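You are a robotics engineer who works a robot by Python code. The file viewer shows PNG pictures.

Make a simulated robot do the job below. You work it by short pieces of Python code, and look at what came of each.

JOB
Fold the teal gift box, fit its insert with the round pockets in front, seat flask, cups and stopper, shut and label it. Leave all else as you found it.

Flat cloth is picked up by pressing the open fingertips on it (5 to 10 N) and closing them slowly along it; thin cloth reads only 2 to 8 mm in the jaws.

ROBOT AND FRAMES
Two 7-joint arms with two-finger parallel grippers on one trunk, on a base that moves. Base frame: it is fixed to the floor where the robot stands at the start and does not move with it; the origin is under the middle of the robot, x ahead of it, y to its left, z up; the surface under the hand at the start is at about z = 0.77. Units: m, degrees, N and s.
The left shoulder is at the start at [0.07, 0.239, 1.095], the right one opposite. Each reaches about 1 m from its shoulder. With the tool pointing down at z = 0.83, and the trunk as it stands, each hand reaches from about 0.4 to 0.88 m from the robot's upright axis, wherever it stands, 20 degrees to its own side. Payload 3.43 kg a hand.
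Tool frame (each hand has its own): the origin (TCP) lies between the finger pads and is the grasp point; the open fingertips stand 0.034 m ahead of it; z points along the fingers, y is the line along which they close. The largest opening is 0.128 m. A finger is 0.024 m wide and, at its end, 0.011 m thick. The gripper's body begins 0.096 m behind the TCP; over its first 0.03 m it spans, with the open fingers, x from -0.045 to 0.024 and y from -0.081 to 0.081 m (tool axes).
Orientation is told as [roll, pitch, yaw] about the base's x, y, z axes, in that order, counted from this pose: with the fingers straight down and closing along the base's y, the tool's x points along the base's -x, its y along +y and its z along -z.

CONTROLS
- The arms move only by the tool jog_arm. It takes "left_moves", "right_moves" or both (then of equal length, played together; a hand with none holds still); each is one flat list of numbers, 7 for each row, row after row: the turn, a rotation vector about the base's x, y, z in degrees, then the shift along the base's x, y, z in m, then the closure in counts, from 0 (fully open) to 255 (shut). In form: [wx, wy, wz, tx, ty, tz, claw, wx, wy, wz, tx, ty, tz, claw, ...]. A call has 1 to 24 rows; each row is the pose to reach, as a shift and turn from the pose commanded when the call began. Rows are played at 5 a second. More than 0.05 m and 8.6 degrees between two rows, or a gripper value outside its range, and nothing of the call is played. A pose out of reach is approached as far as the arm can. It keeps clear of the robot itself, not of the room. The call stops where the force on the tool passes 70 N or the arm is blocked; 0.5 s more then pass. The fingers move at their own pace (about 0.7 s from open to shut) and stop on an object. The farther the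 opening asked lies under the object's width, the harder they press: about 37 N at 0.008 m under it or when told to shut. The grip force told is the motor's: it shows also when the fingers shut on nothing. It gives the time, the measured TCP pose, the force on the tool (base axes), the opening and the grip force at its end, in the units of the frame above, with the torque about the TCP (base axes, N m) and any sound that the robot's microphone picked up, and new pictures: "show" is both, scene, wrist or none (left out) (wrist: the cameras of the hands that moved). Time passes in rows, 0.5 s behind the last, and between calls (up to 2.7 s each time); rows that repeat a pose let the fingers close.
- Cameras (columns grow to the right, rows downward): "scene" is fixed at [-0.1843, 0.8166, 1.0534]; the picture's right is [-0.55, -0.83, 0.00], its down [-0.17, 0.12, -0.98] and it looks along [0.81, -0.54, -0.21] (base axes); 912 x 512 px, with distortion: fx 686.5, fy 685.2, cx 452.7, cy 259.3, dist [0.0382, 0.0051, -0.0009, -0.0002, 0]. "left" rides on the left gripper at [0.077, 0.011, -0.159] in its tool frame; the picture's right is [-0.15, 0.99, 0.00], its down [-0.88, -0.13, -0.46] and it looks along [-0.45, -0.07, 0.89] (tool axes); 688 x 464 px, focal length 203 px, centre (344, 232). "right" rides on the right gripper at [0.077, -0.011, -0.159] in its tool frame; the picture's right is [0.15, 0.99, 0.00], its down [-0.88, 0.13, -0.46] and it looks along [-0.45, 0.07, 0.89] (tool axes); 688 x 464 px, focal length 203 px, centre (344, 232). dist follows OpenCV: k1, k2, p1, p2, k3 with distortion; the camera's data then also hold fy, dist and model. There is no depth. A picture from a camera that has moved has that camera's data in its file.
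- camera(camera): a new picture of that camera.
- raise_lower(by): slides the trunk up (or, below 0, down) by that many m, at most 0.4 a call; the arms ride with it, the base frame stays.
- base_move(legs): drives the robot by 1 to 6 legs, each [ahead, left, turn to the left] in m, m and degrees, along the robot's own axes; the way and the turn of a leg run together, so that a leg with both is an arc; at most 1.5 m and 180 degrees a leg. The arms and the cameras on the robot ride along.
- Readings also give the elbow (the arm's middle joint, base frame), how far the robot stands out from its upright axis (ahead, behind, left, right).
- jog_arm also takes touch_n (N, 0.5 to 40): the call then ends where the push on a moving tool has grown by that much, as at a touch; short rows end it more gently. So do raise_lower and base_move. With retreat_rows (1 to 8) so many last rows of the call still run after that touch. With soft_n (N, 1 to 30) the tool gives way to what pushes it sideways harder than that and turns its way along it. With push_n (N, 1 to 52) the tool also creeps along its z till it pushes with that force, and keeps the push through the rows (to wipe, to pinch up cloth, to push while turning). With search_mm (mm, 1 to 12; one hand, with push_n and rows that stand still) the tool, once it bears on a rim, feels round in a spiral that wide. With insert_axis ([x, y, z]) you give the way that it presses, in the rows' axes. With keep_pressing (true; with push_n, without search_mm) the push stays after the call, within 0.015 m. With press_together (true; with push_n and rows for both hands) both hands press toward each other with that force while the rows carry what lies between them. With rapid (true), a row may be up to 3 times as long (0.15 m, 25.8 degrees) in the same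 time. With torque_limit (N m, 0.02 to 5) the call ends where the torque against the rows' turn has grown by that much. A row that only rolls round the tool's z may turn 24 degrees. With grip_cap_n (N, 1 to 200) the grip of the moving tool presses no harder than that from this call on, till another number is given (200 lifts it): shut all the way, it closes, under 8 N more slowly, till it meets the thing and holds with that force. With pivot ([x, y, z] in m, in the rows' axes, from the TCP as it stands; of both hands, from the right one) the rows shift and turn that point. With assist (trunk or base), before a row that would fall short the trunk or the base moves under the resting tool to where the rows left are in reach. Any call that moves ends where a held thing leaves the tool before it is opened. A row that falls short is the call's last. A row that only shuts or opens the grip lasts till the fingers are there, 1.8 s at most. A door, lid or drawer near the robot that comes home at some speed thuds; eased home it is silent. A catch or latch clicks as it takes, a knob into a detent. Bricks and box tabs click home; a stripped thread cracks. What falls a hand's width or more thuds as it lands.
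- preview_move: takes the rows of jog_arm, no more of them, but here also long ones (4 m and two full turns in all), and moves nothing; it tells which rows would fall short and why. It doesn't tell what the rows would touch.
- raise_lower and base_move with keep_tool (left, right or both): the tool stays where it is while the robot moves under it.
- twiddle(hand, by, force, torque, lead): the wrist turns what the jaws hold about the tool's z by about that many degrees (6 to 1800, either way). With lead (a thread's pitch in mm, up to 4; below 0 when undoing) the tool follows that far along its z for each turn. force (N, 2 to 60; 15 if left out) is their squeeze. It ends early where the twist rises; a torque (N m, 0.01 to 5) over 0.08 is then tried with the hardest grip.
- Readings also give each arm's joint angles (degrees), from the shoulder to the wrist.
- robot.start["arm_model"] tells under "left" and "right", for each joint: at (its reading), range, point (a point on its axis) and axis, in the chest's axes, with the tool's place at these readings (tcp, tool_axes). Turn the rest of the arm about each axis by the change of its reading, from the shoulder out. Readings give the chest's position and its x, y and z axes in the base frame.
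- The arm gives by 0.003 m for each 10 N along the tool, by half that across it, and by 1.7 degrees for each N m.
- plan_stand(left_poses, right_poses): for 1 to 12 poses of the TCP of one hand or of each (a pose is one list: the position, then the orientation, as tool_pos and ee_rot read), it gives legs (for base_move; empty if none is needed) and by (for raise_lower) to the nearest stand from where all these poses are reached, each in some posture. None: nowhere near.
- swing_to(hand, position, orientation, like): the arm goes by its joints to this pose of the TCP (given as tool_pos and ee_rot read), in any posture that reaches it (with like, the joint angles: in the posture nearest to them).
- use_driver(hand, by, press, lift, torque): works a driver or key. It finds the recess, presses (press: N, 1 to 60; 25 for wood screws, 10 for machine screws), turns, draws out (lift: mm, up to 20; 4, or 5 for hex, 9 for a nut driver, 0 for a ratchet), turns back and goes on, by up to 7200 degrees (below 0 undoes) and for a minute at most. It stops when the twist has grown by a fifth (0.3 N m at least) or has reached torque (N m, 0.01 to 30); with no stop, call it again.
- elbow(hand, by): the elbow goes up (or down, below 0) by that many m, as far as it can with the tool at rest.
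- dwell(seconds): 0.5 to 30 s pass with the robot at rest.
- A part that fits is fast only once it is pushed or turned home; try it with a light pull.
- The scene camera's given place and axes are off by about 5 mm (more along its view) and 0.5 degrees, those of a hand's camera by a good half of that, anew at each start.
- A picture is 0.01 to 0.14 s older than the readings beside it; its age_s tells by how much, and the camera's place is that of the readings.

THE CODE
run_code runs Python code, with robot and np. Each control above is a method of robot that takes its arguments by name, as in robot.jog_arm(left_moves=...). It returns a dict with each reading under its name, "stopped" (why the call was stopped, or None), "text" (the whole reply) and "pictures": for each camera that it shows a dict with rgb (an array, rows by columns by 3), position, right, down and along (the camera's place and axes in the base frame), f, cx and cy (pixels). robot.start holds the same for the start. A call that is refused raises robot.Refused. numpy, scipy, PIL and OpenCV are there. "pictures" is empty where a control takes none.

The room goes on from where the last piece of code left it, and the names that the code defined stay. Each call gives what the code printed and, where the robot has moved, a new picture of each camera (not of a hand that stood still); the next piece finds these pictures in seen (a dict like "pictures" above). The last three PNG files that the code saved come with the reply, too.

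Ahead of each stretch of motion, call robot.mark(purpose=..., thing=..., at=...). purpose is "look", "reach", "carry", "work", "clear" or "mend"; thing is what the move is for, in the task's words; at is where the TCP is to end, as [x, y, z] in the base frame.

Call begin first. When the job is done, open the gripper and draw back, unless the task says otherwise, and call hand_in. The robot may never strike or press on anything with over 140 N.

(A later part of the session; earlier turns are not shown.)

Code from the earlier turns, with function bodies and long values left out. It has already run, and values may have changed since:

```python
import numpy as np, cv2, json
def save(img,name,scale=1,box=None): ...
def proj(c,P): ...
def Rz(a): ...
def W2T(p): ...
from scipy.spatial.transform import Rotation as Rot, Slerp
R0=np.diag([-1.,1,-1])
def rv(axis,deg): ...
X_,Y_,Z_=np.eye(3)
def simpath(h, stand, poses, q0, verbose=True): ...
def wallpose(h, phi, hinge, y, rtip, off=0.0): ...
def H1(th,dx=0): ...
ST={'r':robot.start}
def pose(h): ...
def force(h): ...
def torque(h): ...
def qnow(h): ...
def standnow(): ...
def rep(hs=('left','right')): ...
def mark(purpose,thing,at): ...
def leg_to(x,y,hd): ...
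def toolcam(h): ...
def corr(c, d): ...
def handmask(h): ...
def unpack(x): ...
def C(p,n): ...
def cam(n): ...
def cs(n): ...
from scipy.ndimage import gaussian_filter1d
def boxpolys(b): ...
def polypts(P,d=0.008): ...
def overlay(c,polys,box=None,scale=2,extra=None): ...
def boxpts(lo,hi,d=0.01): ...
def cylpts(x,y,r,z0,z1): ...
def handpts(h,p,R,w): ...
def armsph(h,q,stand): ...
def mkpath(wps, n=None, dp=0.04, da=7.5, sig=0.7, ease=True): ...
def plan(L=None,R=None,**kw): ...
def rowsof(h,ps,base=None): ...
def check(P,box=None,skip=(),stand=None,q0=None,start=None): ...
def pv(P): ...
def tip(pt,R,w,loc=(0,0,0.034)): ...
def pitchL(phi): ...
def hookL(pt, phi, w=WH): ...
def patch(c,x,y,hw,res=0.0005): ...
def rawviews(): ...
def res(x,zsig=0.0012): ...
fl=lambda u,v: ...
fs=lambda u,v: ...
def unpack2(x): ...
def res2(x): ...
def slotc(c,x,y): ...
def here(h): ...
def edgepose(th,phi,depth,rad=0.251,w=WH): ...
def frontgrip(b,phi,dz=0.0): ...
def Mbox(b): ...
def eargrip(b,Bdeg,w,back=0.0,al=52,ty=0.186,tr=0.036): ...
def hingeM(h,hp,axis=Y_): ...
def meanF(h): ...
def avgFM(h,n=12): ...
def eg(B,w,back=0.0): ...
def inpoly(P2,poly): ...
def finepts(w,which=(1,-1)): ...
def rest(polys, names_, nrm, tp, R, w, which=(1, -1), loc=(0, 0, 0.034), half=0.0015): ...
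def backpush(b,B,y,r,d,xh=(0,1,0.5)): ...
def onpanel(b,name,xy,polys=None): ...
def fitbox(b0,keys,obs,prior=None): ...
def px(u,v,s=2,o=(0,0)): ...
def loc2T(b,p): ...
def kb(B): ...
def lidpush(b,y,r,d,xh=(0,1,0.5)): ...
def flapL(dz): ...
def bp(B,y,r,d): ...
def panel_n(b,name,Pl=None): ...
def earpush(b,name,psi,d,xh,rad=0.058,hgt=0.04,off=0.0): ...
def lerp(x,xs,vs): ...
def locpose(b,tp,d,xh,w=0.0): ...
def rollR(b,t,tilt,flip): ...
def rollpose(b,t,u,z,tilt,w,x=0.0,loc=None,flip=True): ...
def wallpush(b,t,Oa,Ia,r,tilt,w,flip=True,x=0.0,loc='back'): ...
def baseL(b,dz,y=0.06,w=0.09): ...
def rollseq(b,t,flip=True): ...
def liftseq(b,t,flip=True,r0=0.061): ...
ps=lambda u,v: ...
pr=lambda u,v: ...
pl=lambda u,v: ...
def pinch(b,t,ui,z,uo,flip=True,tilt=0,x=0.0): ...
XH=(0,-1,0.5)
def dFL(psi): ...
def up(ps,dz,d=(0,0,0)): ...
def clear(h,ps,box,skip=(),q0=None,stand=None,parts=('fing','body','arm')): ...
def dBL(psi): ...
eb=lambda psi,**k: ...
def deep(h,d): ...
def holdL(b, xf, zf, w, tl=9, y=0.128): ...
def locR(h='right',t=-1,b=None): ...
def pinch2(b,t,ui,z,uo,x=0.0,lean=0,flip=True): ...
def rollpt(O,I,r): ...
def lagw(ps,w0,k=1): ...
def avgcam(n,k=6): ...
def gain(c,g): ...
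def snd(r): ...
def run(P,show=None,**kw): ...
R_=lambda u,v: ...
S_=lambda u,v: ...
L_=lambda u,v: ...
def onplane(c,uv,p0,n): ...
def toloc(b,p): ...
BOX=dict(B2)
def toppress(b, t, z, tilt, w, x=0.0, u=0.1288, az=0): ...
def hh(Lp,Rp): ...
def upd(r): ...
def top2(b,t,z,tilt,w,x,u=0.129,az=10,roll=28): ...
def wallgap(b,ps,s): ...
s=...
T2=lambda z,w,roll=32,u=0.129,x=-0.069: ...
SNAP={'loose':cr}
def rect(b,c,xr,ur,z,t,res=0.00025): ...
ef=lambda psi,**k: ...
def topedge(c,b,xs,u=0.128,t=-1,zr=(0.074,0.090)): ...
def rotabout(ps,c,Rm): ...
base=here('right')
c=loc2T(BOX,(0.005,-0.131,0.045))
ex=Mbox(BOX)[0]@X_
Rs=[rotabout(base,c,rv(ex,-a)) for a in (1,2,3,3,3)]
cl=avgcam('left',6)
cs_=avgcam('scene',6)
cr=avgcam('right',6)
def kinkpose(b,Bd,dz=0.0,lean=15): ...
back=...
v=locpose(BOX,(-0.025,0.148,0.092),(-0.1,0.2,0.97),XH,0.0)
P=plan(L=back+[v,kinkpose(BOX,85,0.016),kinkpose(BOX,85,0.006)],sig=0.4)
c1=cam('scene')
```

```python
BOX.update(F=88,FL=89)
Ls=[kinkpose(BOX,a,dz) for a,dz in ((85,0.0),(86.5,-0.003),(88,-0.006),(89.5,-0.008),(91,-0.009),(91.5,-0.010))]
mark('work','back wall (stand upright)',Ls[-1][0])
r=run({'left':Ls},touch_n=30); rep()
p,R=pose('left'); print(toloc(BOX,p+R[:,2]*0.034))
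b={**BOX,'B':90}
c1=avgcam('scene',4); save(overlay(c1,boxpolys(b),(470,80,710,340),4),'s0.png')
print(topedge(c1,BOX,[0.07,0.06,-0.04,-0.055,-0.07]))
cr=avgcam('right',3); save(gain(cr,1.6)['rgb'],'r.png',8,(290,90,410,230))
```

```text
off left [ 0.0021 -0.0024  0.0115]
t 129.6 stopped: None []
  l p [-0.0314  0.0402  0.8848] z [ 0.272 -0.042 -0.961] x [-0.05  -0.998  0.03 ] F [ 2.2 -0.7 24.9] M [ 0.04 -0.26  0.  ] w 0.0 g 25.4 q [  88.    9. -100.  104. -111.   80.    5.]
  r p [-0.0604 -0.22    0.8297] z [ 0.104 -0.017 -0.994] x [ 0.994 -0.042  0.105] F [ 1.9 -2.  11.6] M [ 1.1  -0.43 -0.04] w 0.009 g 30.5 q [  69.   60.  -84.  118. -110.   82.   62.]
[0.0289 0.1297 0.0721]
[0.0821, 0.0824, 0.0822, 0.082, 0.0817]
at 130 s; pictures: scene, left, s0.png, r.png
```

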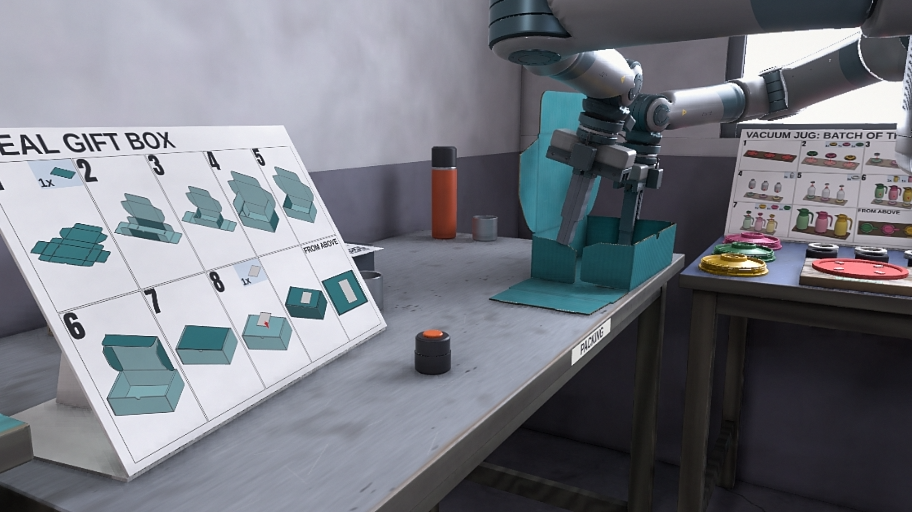

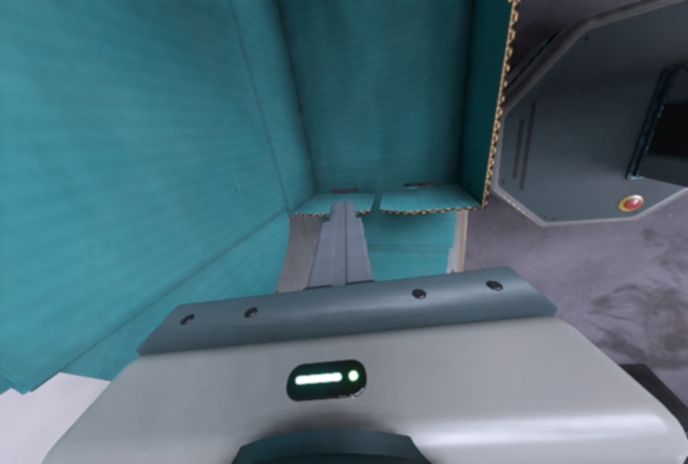

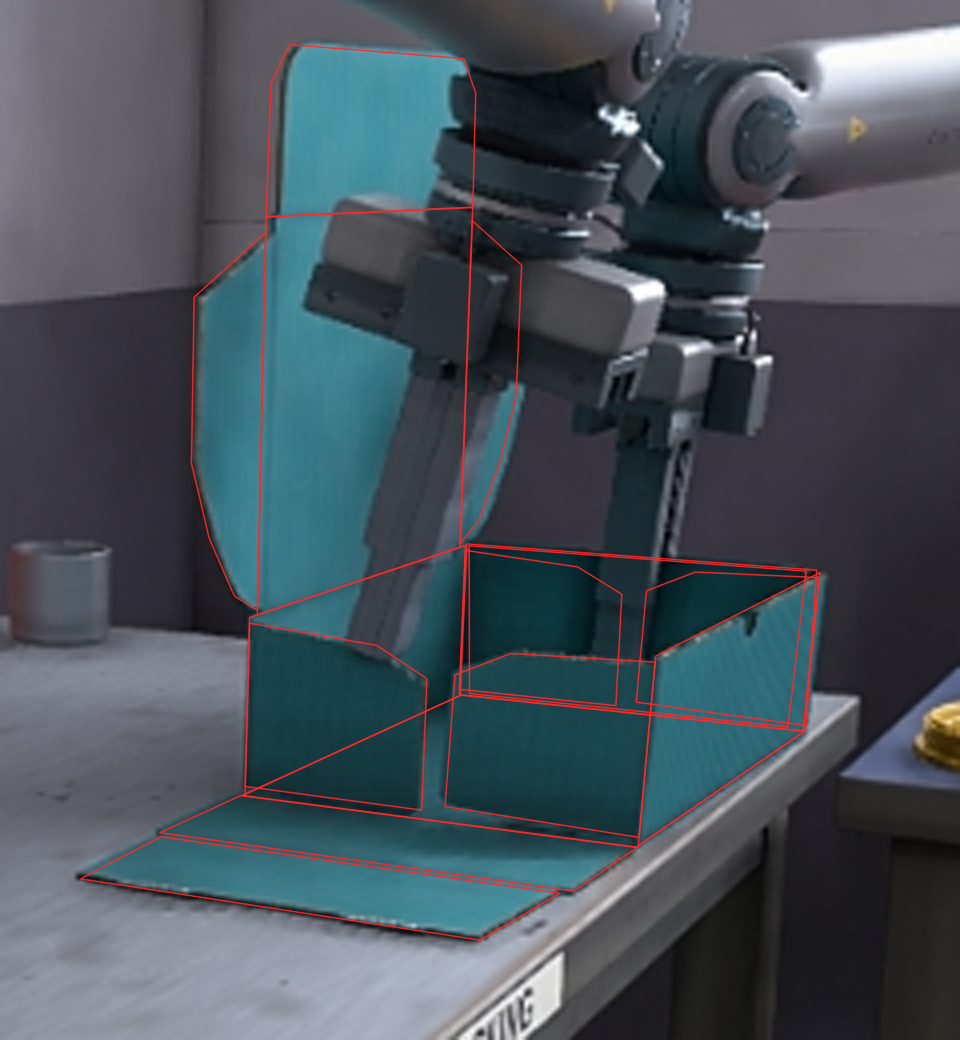

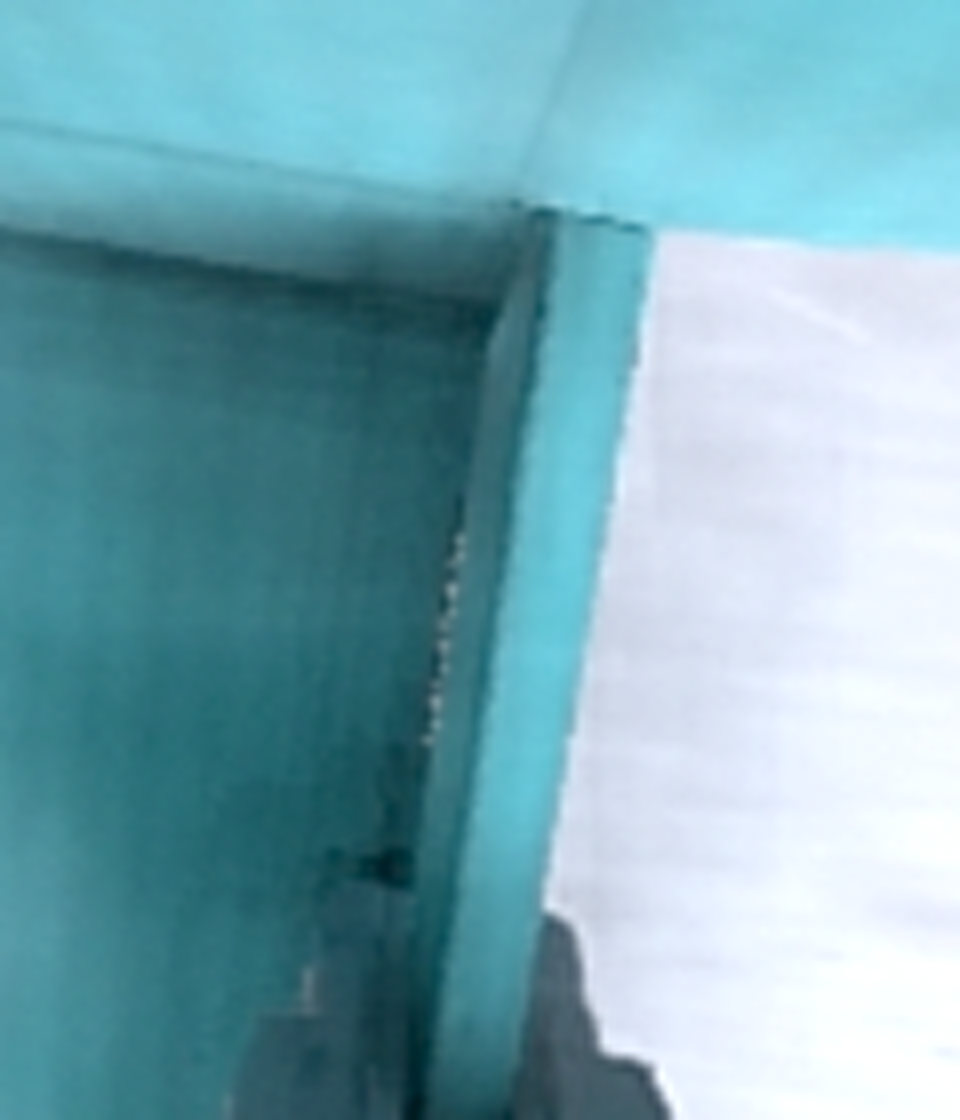

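```python
BOX.update(B=90.5,F=87.5)
T2=lambda z,w,roll=32,u=0.128,x=-0.069: top2(BOX,-1,z,64,w,x,az=15,roll=roll,u=u)[0]
k0=kinkpose(BOX,90.5,-0.001)
wps=[kinkpose(BOX,90.5,0.012),locpose(BOX,(-0.01,0.09,0.112),(-0.22,0.3,0.93),XH,0.0),top2(BOX,-1,0.108,56,0.03,-0.07,u=0.04,az=14,roll=22)[0],T2(0.098,0.038,u=0.11),T2(0.088,0.038)]
P={'left':[k0]+mkpath([k0]+wps,sig=0.4)}
check(P,box=BOX,skip=('IR','OR','FR','BR'))
pv(P)
```

```text
rows 12 ik {'left': array([0.   , 0.003])} q {'left': array([  58.,    5.,  -90.,  108., -154.,   40.,    5.])}
  near: l-fing-b_BL 0.002@0, lfing-r-body 0.012@8, l-fing-b_F 0.012@10, l-body-b_DL 0.014@0, l-body-b_lid 0.014@0, lbody-r-body 0.014@11, l-body-b_tuck 0.018@0, l-fing-b_FL 0.025@0, l-body-b_F 0.034@11
every row is in reach
at 130 s; pictures: scene
```

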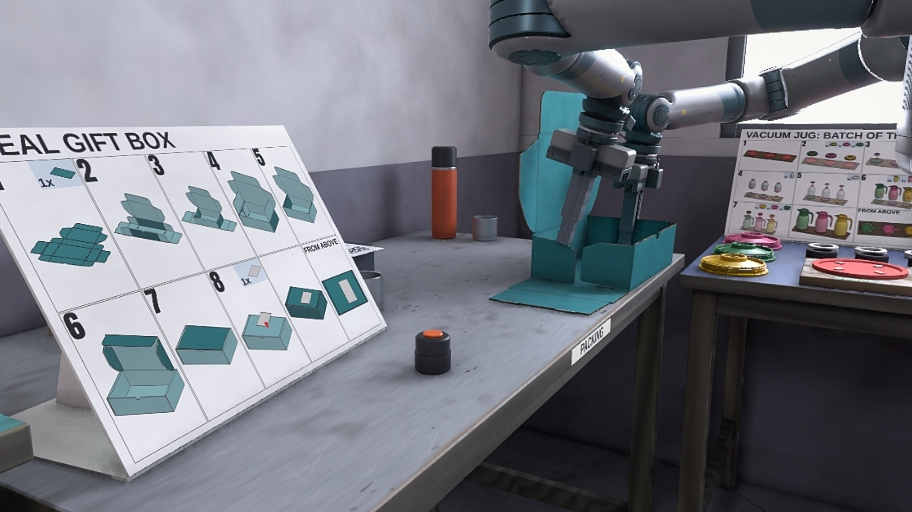

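```python
mark('reach','top of the right side wall',P['left'][-1][0])
r=run(P); rep()
Ls=[T2(z,w_) for z,w_ in ((0.084,0.034),(0.080,0.028),(0.075,0.023),(0.070,0.021),(0.065,0.020),(0.062,0.020),(0.062,0.020),(0.062,0.020))]
p,R,w=here('right')
Rs=[(p-Z_*min(0.006,0.001*i),R,0.0) for i in range(len(Ls))]
mark('work','top of the right side wall (press down)',Ls[0][0])
r=run({'left':Ls,'right':Rs}); rep()
p,R=pose('left'); print(toloc(BOX,p+R@np.array([-0.012,s*ST['r']['left_gripper_width']/2,0.034])))
F,M=force('left'),torque('left'); print('contact',toloc(BOX,p+np.array([-M[1]/F[2],M[0]/F[2],0])))
cl=avgcam('left',3); cr=avgcam('right',6)
save(gain(cl,1.0)['rgb'],'l.png',6,(220,160,440,310))
save(gain(cr,1.6)['rgb'],'r.png',8,(290,90,410,230))
```

```text
t 132.5 stopped: None []
  l p [-0.1596 -0.19    0.8831] z [ 0.192 -0.877 -0.44 ] x [-0.438 -0.478  0.762] F [ 0.2 -0.  -0.9] M [-0.01 -0.02 -0.02] w 0.0374 g 0.0 q [  59.    5.  -92.  109. -157.   40.    8.]
  r p [-0.06   -0.2202  0.8304] z [ 0.102 -0.018 -0.995] x [ 0.994 -0.042  0.103] F [ 0.9 -2.4 10.9] M [ 1.11 -0.44 -0.08] w 0.009 g 30.5 q [  69.   60.  -84.  118. -111.   82.   62.]
off left [-0.0036 -0.0022  0.0168]
off right [0.0031 0.001  0.012 ]
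t 134.2 stopped: None []
  l p [-0.1559 -0.1918  0.8781] z [ 0.191 -0.901 -0.39 ] x [-0.466 -0.433  0.772] F [-4.8 -0.4 33.7] M [-0.85 -0.64 -0.16] w 0.0224 g 6.5 q [  55.    5.  -90.  107. -157.   36.    3.]
  r p [-0.06   -0.2202  0.8299] z [ 0.105 -0.022 -0.994] x [ 0.993 -0.044  0.106] F [ 0.8 -2.7 22.1] M [ 1.11 -0.29 -0.1 ] w 0.009 g 30.8 q [  69.   60.  -84.  117. -111.   82.   62.]
[-0.0713 -0.1316  0.0812]
contact [-0.0741 -0.1309  0.0981]
at 134 s; pictures: scene, left, l.png, r.png
```

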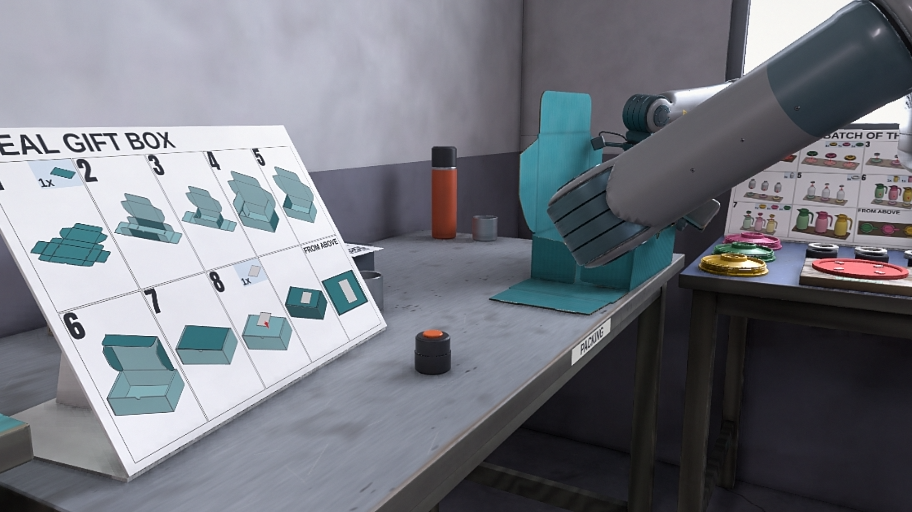

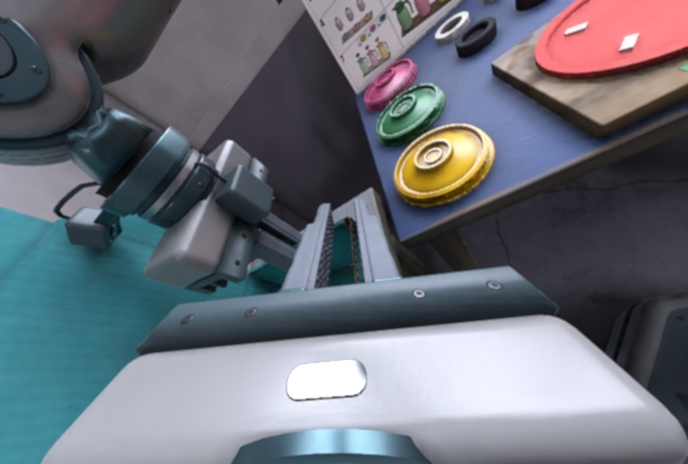

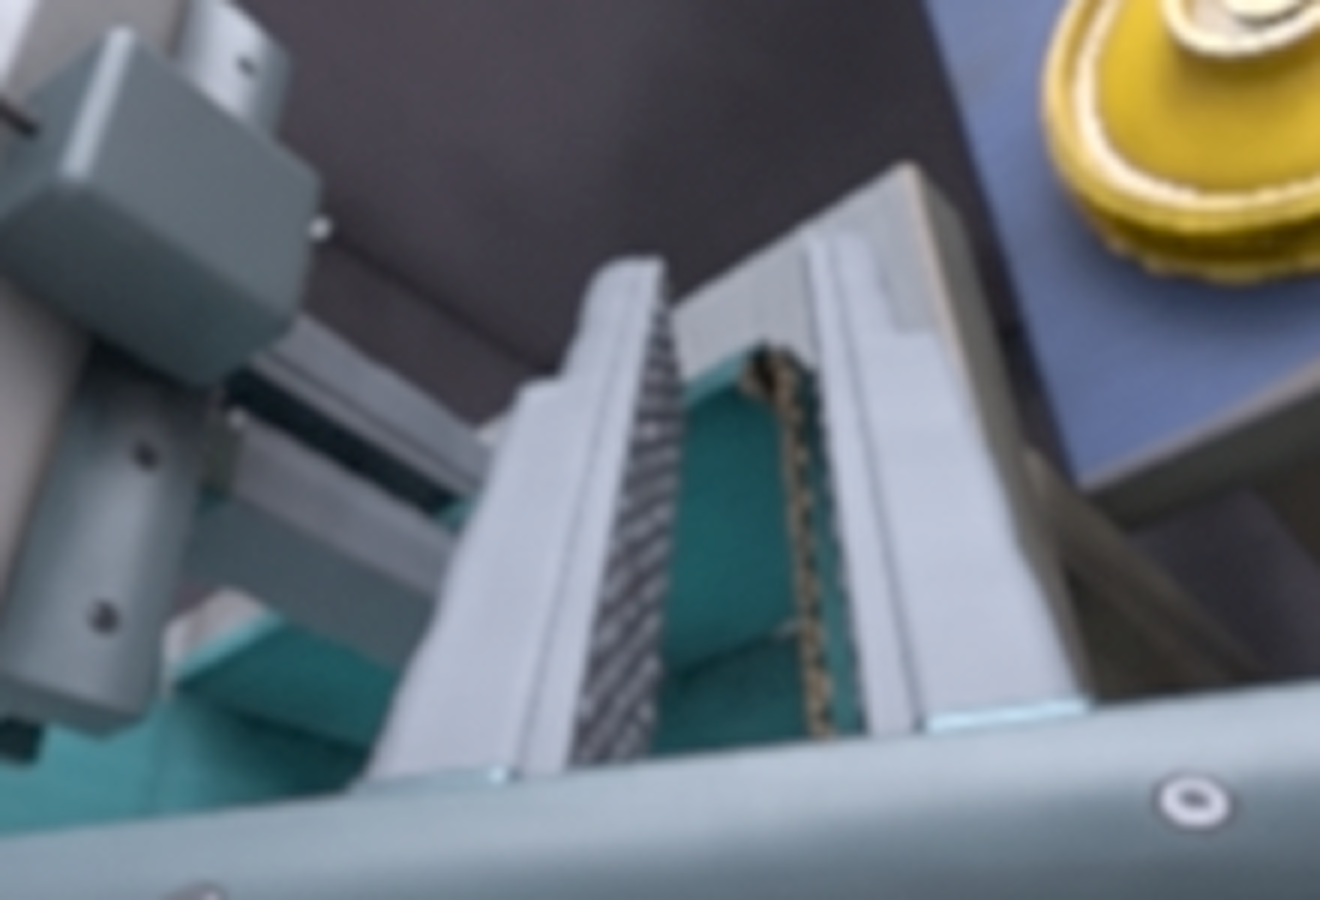

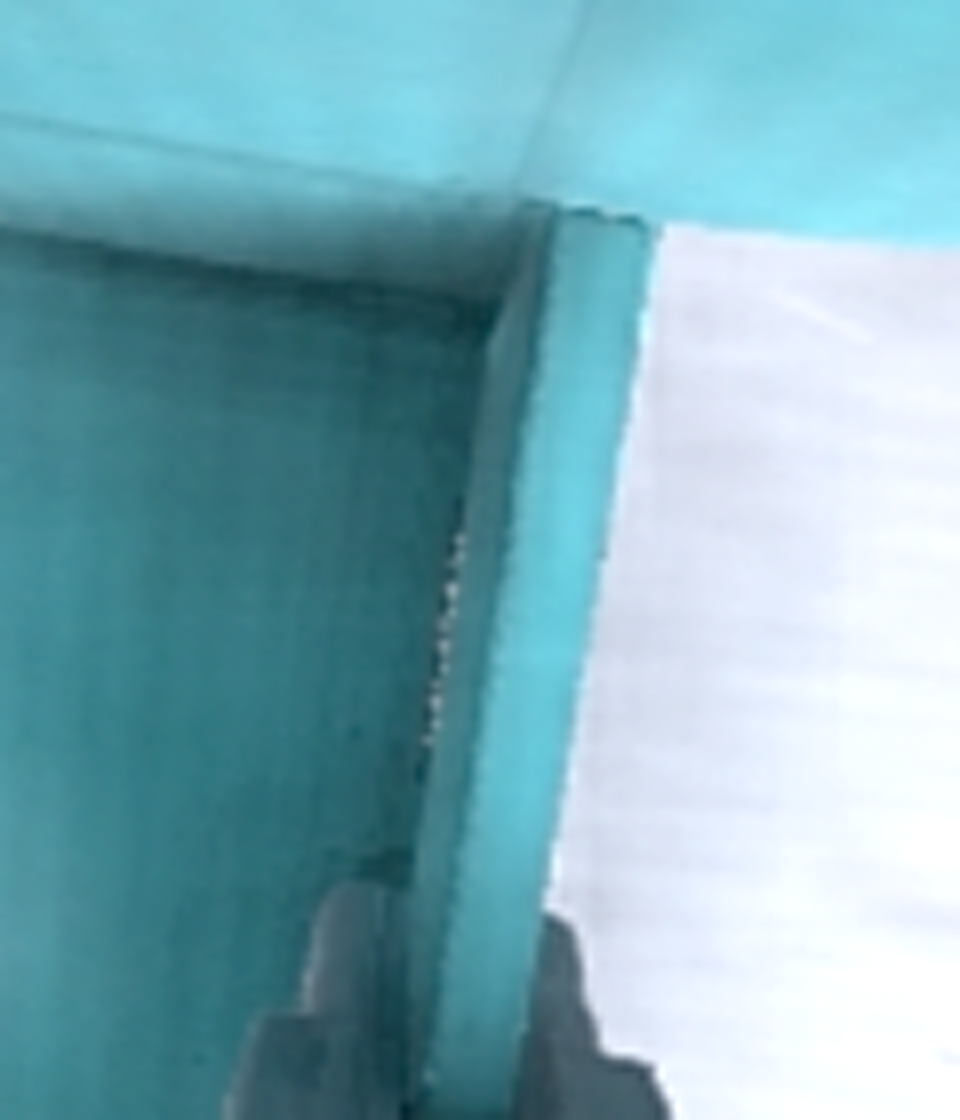

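```python
pm,Rm=pose('right'); c=loc2T(BOX,(0.005,-0.131,0.045)); ex=Mbox(BOX)[0]@X_
Rbase=rotabout(base,c,rv(ex,-1.3)); Rbase=(Rbase[0]+Z_*0.004,Rbase[1],0.0073)
p,R,w=here('right')
Rs=mkpath([(p,R,0.0),(Rbase[0],Rbase[1],0.0)],n=2,sig=0,ease=False)+[Rbase]*5
Ls=[T2(z,0.020,u=0.127) for z in (0.060,0.057,0.054,0.052,0.052,0.052,0.052)]
r=run({'left':Ls,'right':Rs}); rep()
p,R=pose('left'); print(toloc(BOX,p+R@np.array([-0.012,s*ST['r']['left_gripper_width']/2,0.034])))
F,M=force('left'),torque('left'); print('contact',toloc(BOX,p+np.array([-M[1]/F[2],M[0]/F[2],0])))
cl=avgcam('left',3); cr=avgcam('right',6)
save(gain(cl,1.0)['rgb'],'l.png',6,(220,160,440,310))
save(gain(cr,1.6)['rgb'],'r.png',8,(290,90,410,230))
```

```text
off left [-0.0025 -0.0016  0.024 ]
  > heard: click, click
  > left_mean force: [-5.44, -4.7, 47.9]
  > right_mean force: [7.66, 1.85, -0.21]
t 136.0 stopped: None [('heard', 'click, click')]
  l p [-0.1547 -0.1902  0.8753] z [ 0.189 -0.911 -0.366] x [-0.482 -0.411  0.774] F [-6.9 -1.3 48.1] M [-1.27 -0.93 -0.2 ] w 0.0224 g 9.9 q [  54.    6.  -89.  107. -159.   34.    2.]
  r p [-0.0614 -0.2208  0.8283] z [ 0.102 -0.022 -0.995] x [ 0.994 -0.046  0.103] F [ 7.7 -2.8 -0.9] M [0.46 0.02 0.01] w 0.0093 g 9.5 q [  69.   60.  -84.  117. -111.   82.   62.]
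[-0.0701 -0.1304  0.0794]
contact [-0.0726 -0.1305  0.0953]
at 136 s; pictures: scene, l.png, r.png
```

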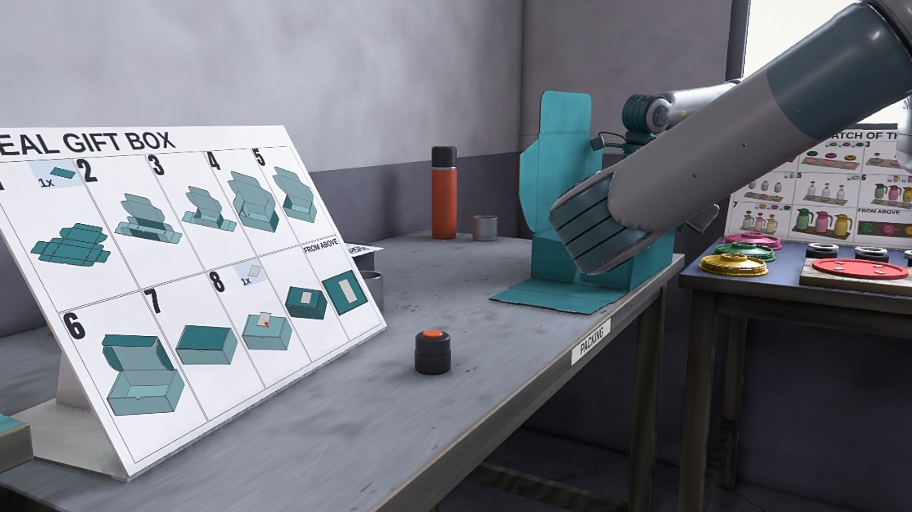

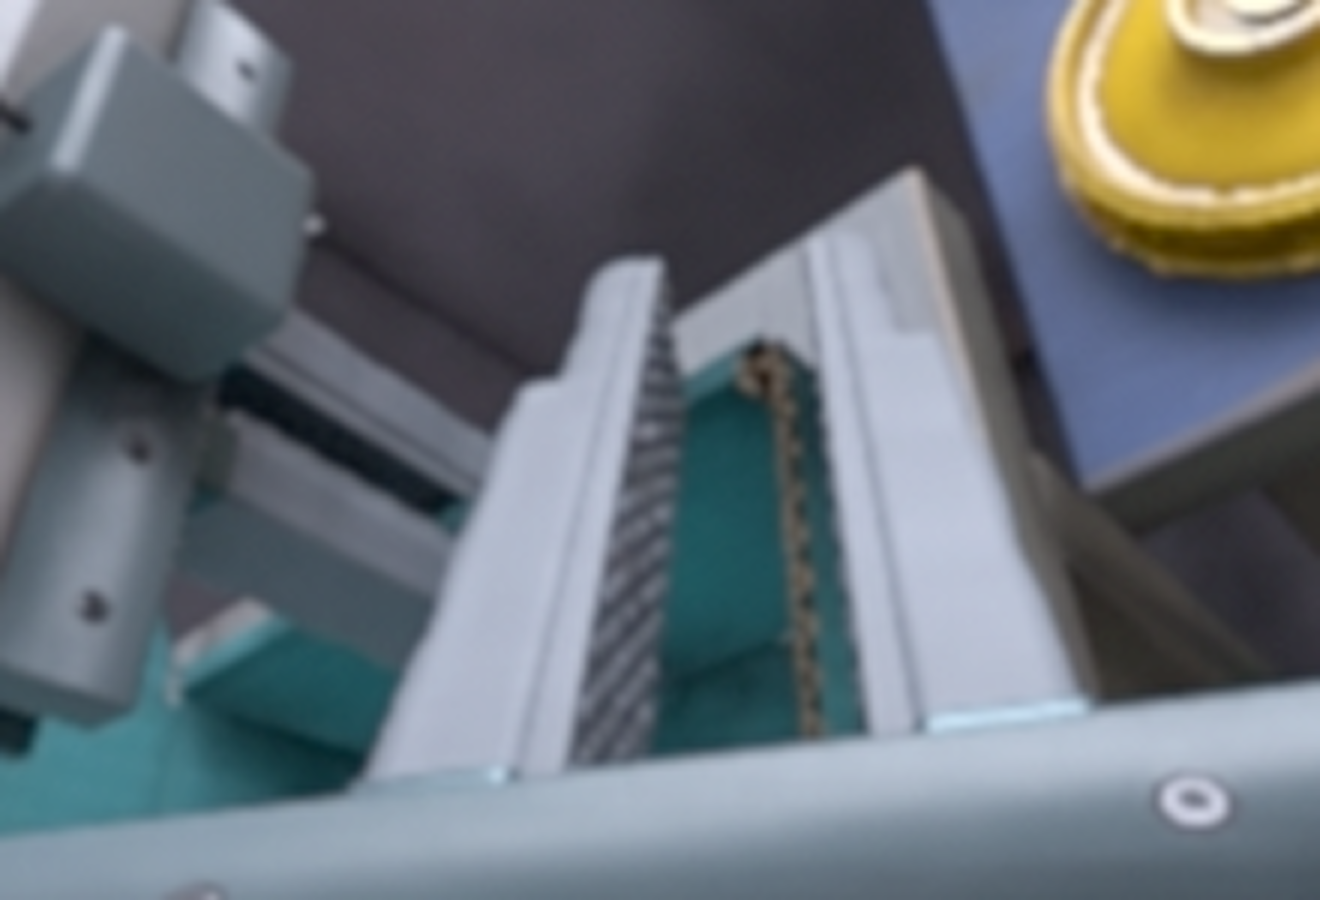

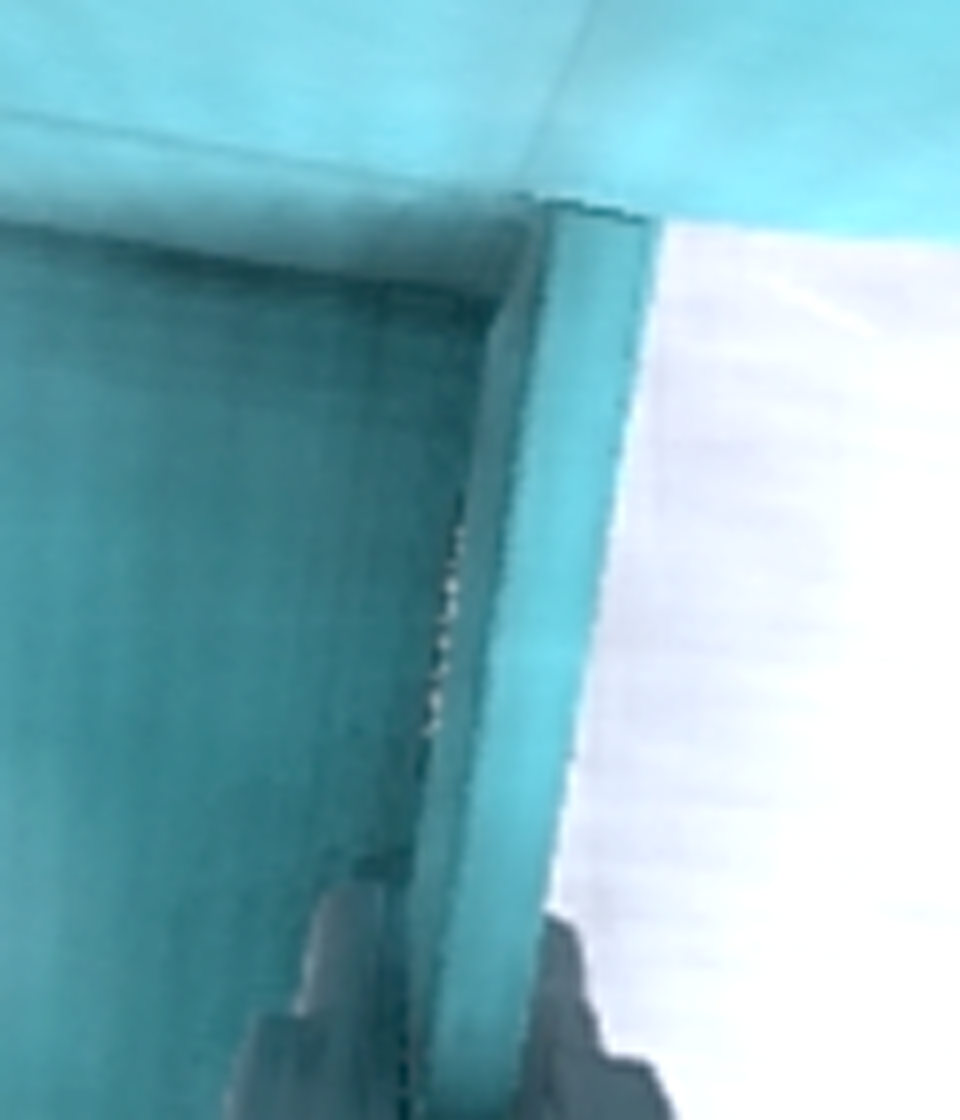

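```python
BOX.update(F=88.5,B=90,OL=0,IL=0)
def rollL(O,I,r,tilt,w=None,flip=False,slack=0.0015,x=0.0,b=None):
    b=b or BOX
    f=lambda w_: wallpush(b,1,O,I,r,tilt,w_,flip,x,loc='back' if O+I+tilt<180 else 'pad')
    if w is None:
        w=0.05
        for _ in range(6):
            (p,R,_w),bb=f(w); yo=-1 if flip else 1
            tp=toloc(b,p+R@np.array([0,yo*w/2,0.034])); gap=(tp[1]-0.134)*np.sin(np.radians(O))-tp[2]*np.cos(np.radians(O))-0.0015
            w-=(gap-slack)/np.cos(np.radians(tilt-(90-O)))
    return f(w)
SQ=[(0,0,.058,45,0),(8,5,.055,45,0),(18,12,.052,45,0),(30,21,.05,45,0),(42,30,.048,45,0.01),(54,39,.047,45,0.05),(65,46,.046,44,0.08),(75,52,.046,43,0.08),(83,58,.046,41,None),(89,66,.046,38,None),(90,80,.047,32,None),(90,95,.048,25,None),(90,111,.049,18,None),(90,127,.05,12,None),(90,143,.052,7,None),(90,157,.055,3,None),(90,168,.058,0,None)]
for flip in (False,True):
    S=[rollL(*s_,flip=flip) for s_ in SQ]
    if not flip:
        for (p,R,w),bb in S: print(bb['OL'],bb['IL'],round(w,4),toloc(BOX,p+R@np.array([0,-w/2,0.034]))[1:].round(3),toloc(BOX,p+R@np.array([0,w/2,0.034]))[1:].round(3))
    q0={'left':clear('left',S[0][0],None,q0=np.array([70,25,-88,70,-66,62,90 if not flip else -90.]))[2],'right':qnow('right')}
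    print(flip,q0['left'])
    check({'left':[s_[0] for s_ in S]},box=[s_[1] for s_ in S],skip=('IL','IR','OR','FR','BR'),q0=q0)
```

```text
0 0 0 [ 0.285 -0.026] [ 0.285 -0.026]
8 5 0 [0.283 0.003] [0.283 0.003]
18 12 0 [0.271 0.039] [0.271 0.039]
30 21 0 [0.247 0.075] [0.247 0.075]
42 30 0.01 [0.22  0.096] [0.227 0.089]
54 39 0.05 [0.189 0.11 ] [0.224 0.075]
65 46 0.08 [0.16  0.114] [0.218 0.059]
75 52 0.08 [0.135 0.113] [0.193 0.059]
83 58 0.0534 [0.107 0.115] [0.147 0.08 ]
89 66 0.0597 [0.091 0.106] [0.138 0.069]
90 80 0.0624 [0.084 0.094] [0.137 0.061]
90 95 0.0611 [0.082 0.081] [0.137 0.056]
90 111 0.057 [0.083 0.067] [0.137 0.05 ]
90 127 0.0503 [0.088 0.054] [0.137 0.043]
90 143 0.0415 [0.096 0.041] [0.137 0.036]
90 157 0.0318 [0.105 0.031] [0.137 0.029]
90 168 0.0225 [0.115 0.024] [0.137 0.024]
False [  93.   34. -138.   97.  -13.   22.  167.]
rows 17 ik {'left': array([ 0.016, 11.067])} q {'left': array([ 107.,   -6., -133.,   91.,  112.,  -48.,   78.])}
  near: l-fing-table -0.032@0, l-fing-b_OL 0.003@16, l-fing-b_FL 0.005@12, l-fing-b_BL 0.005@10, r-body-b_DR 0.007@0, r-body-b_lid 0.008@0, l-body-table 0.010@0, r-fing-b_base 0.012@0, r-fing-table 0.014@0, r-body-b_tuck 0.015@0, l-fing-b_base 0.023@16, l-arm-b_tuck 0.033@16
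True [  76.   43. -108.   97.  -58.   34.   22.]
rows 17 ik {'left': array([0., 0.])} q {'left': array([ 105.,   -5., -130.,   91.,  -71.,   50.,   79.])}
  near: l-fing-table -0.032@0, l-fing-b_OL 0.003@16, l-fing-b_FL 0.005@12, l-fing-b_BL 0.005@10, l-body-b_lid 0.005@15, l-body-b_DL 0.005@15, l-body-b_tuck 0.005@15, r-body-b_DR 0.007@0, r-body-b_lid 0.008@0, l-body-table 0.010@0, r-fing-b_base 0.012@0, r-fing-table 0.014@0, r-body-b_tuck 0.015@0, l-fing-b_base 0.023@16, l-arm-b_tuck 0.033@16
at 136 s; pictures: none, as the robot has not moved
```

```python
def wallpush2(b,t,Oa,Ia,r,tilt,w,lean=0,x=0.0,loc='back'):
    m='L' if t>0 else 'R'; bb={**b,'O'+m:Oa,'I'+m:Ia}; Pl=boxpolys(bb); R=Mbox(b)[0]@rv(X_,-t*tilt)@rv(Y_,-lean)@Rz(np.pi)@R0; yin=t
    l=(0,yin*(w/2+(0.011 if loc=='back' else 0)),0.034)
    return rest(Pl,['I'+m],panel_n(bb,'I'+m,Pl),onpanel(bb,'I'+m,(x,t*(0.219+r)),Pl),R,w,which=(yin,),loc=l),bb
def rollL(O,I,r,tilt,w=None,slack=0.0015,x=0.0,b=None):
    b=b or BOX; lean=float(np.interp(O+I,[0,100,150],[0,2,6]))
    f=lambda w_: wallpush2(b,1,O,I,r,tilt,w_,lean,x,loc='back' if O+I+tilt<180 else 'pad')
    if w is None:
        w=0.05
        for _ in range(6):
            (p,R,_w),bb=f(w)
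            tp=toloc(b,p+R@np.array([0,-w/2,0.034])); gap=(tp[1]-0.134)*np.sin(np.radians(O))-tp[2]*np.cos(np.radians(O))-0.0015
            w-=(gap-slack)/np.cos(np.radians(tilt-(90-O)))
    return f(w)
def tipbox(ps,a,b=None): b=b or BOX; return rotabout(ps,loc2T(b,(0,-0.1355,-0.0015)),rv(Mbox(b)[0]@X_,a))
pm,Rm=pose('right'); RH=rotabout((pm,Rm,0.0),loc2T(BOX,(0.005,-0.131,0.045)),rv(Mbox(BOX)[0]@X_,1.0))
print(RH[1][:,2],toloc(BOX,RH[0]))
g0=tipbox(rollL(0,0,.058,45,0)[0],6); ey=Mbox(BOX)[0]@Y_
pre=(g0[0]+ey*0.03+Z_*0.004,g0[1],0.0)
st=[T2(0.052,0.017,u=0.127),T2(0.052,0.017,u=0.127),T2(0.066,0.017,u=0.127),T2(0.078,0.024,u=0.127),T2(0.088,0.032,u=0.125)]
wps=[st[-1],T2(0.104,0.032,u=0.11,x=-0.072),top2(BOX,-1,0.125,58,0.0,-0.075,u=0.02,az=10,roll=10)[0],(loc2T(BOX,(-0.04,0.20,0.17)),Slerp([0,1],Rot.from_matrix([toppress(BOX,-1,0.1,55,0)[1],g0[1]]))(0.6).as_matrix(),0.0),up(pre,0.08,(0,0,0)),pre]
Lp=st+mkpath(wps,sig=0.6)
n=len(Lp); ang=np.interp(np.arange(n),[0,n-9,n-3],[0,0,6])
Rp=[(RH[0],RH[1],0.0073)]+[tipbox(RH,a) for a in ang[1:]]
P={'left':Lp,'right':Rp}
check(P,box=BOX,skip=('IR','OR','FR','BR')); pv(P)
for p,R,w in Lp: print(toloc(BOX,p+R[:,2]*0.034).round(3),R[:,2].round(2),R[:,0].round(2))
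```

```text
[ 0.1027 -0.0048 -0.9947] [ 0.0015 -0.1315  0.0483]
rows 25 ik {'left': array([0.   , 0.003]), 'right': array([0., 0.])} q {'left': array([ 57.,  46., -71., 102., -84.,  61.,  41.]), 'right': array([  67.,   64.,  -82.,  115., -106.,   75.,   57.])}
  near: l-fing-b_F 0.001@0, l-body-b_F 0.004@0, r-body-b_DR 0.005@22, r-body-b_lid 0.007@0, r-fing-b_base 0.012@0, r-body-b_tuck 0.013@20, r-fing-table 0.014@22, lfing-r-body 0.016@7, l-fing-table 0.017@24, lbody-r-body 0.024@3, l-fing-b_IL 0.029@24
every row is in reach
[-0.081 -0.133  0.057] [ 0.19 -0.88 -0.44] [-0.44 -0.48  0.76]
[-0.081 -0.133  0.057] [ 0.19 -0.88 -0.44] [-0.44 -0.48  0.76]
[-0.081 -0.133  0.071] [ 0.19 -0.88 -0.44] [-0.44 -0.48  0.76]
[-0.085 -0.133  0.081] [ 0.19 -0.88 -0.44] [-0.44 -0.48  0.76]
[-0.088 -0.131  0.09 ] [ 0.19 -0.88 -0.44] [-0.44 -0.48  0.76]
[-0.088 -0.113  0.102] [ 0.19 -0.87 -0.45] [-0.41 -0.48  0.77]
[-0.085 -0.083  0.116] [ 0.17 -0.86 -0.48] [-0.32 -0.5   0.8 ]
[-0.08  -0.053  0.126] [ 0.14 -0.85 -0.51] [-0.21 -0.52  0.83]
[-0.075 -0.024  0.133] [ 0.12 -0.84 -0.53] [-0.09 -0.54  0.83]
[-0.07   0.001  0.136] [ 0.11 -0.82 -0.56] [ 0.03 -0.56  0.83]
[-0.065  0.026  0.138] [ 0.11 -0.81 -0.58] [ 0.16 -0.56  0.81]
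[-0.061  0.05   0.139] [ 0.1  -0.79 -0.61] [ 0.28 -0.56  0.78]
[-0.056  0.075  0.14 ] [ 0.09 -0.77 -0.63] [ 0.39 -0.55  0.74]
[-0.052  0.099  0.142] [ 0.08 -0.76 -0.65] [ 0.5  -0.53  0.68]
[-0.047  0.124  0.143] [ 0.07 -0.74 -0.67] [ 0.61 -0.5   0.62]
[-0.043  0.148  0.144] [ 0.05 -0.73 -0.69] [ 0.7  -0.47  0.54]
[-0.038  0.173  0.144] [ 0.03 -0.71 -0.7 ] [ 0.78 -0.42  0.46]
[-0.031  0.2    0.138] [ 0.02 -0.7  -0.72] [ 0.85 -0.37  0.38]
[-0.024  0.227  0.13 ] [ 0.01 -0.68 -0.73] [ 0.91 -0.3   0.29]
[-0.016  0.254  0.121] [ 0.   -0.66 -0.75] [ 0.95 -0.23  0.2 ]
[-0.009  0.281  0.113] [-0.01 -0.65 -0.76] [ 0.98 -0.15  0.11]
[-0.003  0.304  0.1  ] [-0.02 -0.63 -0.77] [ 1.   -0.08  0.04]
[-0.     0.314  0.072] [-0.03 -0.63 -0.78] [ 1.   -0.05  0.  ]
[-0.     0.315  0.035] [-0.03 -0.63 -0.78] [ 1.   -0.05  0.  ]
[-0.     0.315  0.022] [-0.03 -0.63 -0.78] [ 1.   -0.05  0.  ]
at 136 s; pictures: scene
```

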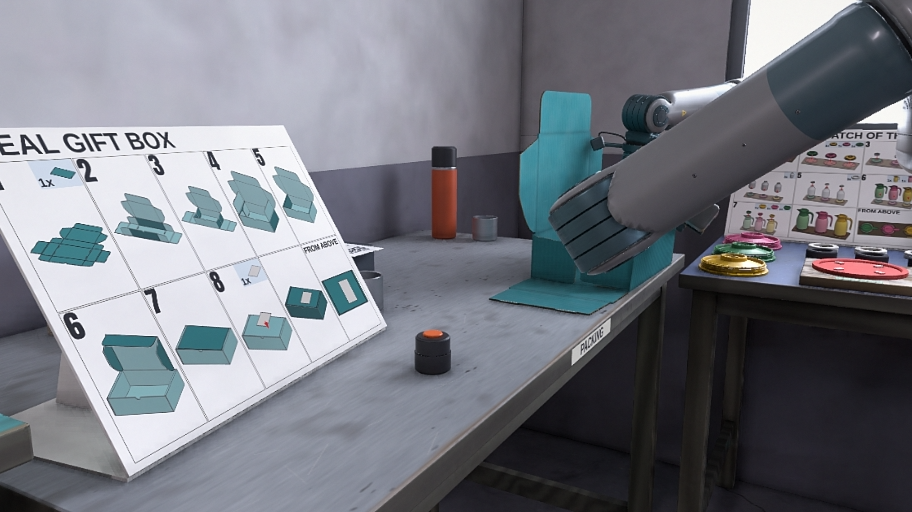

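```python
Rp[1]=Rp[0]
mark('reach','left side flap',pre[0])
r=run({'left':Lp[:24],'right':Rp[:24]} if False else {'left':Lp[1:],'right':Rp[1:]}); rep()
CS={n:cam(n) for n in ['scene','left','right']}
def tipped(Pl,a,b=None):
    b=b or BOX; c=loc2T(b,(0,-0.1355,-0.0015)); Rm=rv(Mbox(b)[0]@X_,a); return {k:(v-c)@Rm.T+c for k,v in Pl.items()}
save(overlay(CS['scene'],tipped(boxpolys(BOX),6),(430,120,710,350),4),'s.png')
save(overlay(CS['left'],tipped(boxpolys(BOX),6),None,2),'l.png')
print(W2T(np.array(ST['r']['left_elbow'])))
```

```text
t 141.9 stopped: None [('heard', 'click, click')]
  l p [-0.0412  0.2469  0.8286] z [-0.029 -0.633 -0.774] x [ 0.999 -0.048  0.002] F [-0.4 -0.1 -0.2] M [0.02 0.02 0.01] w 0.0002 g 26.5 q [ 60.  48. -76. 104. -82.  58.  41.]
  r p [-0.0613 -0.2249  0.8272] z [ 0.104  0.09  -0.99 ] x [ 0.993 -0.056  0.099] F [1.1 0.3 2.8] M [-0.13  0.14 -0.01] w 0.0086 g 37.0 q [  67.   64.  -81.  116. -106.   76.   57.]
[-0.2609  0.6467  1.0473]
at 142 s; pictures: scene, right, left, s.png, l.png
```

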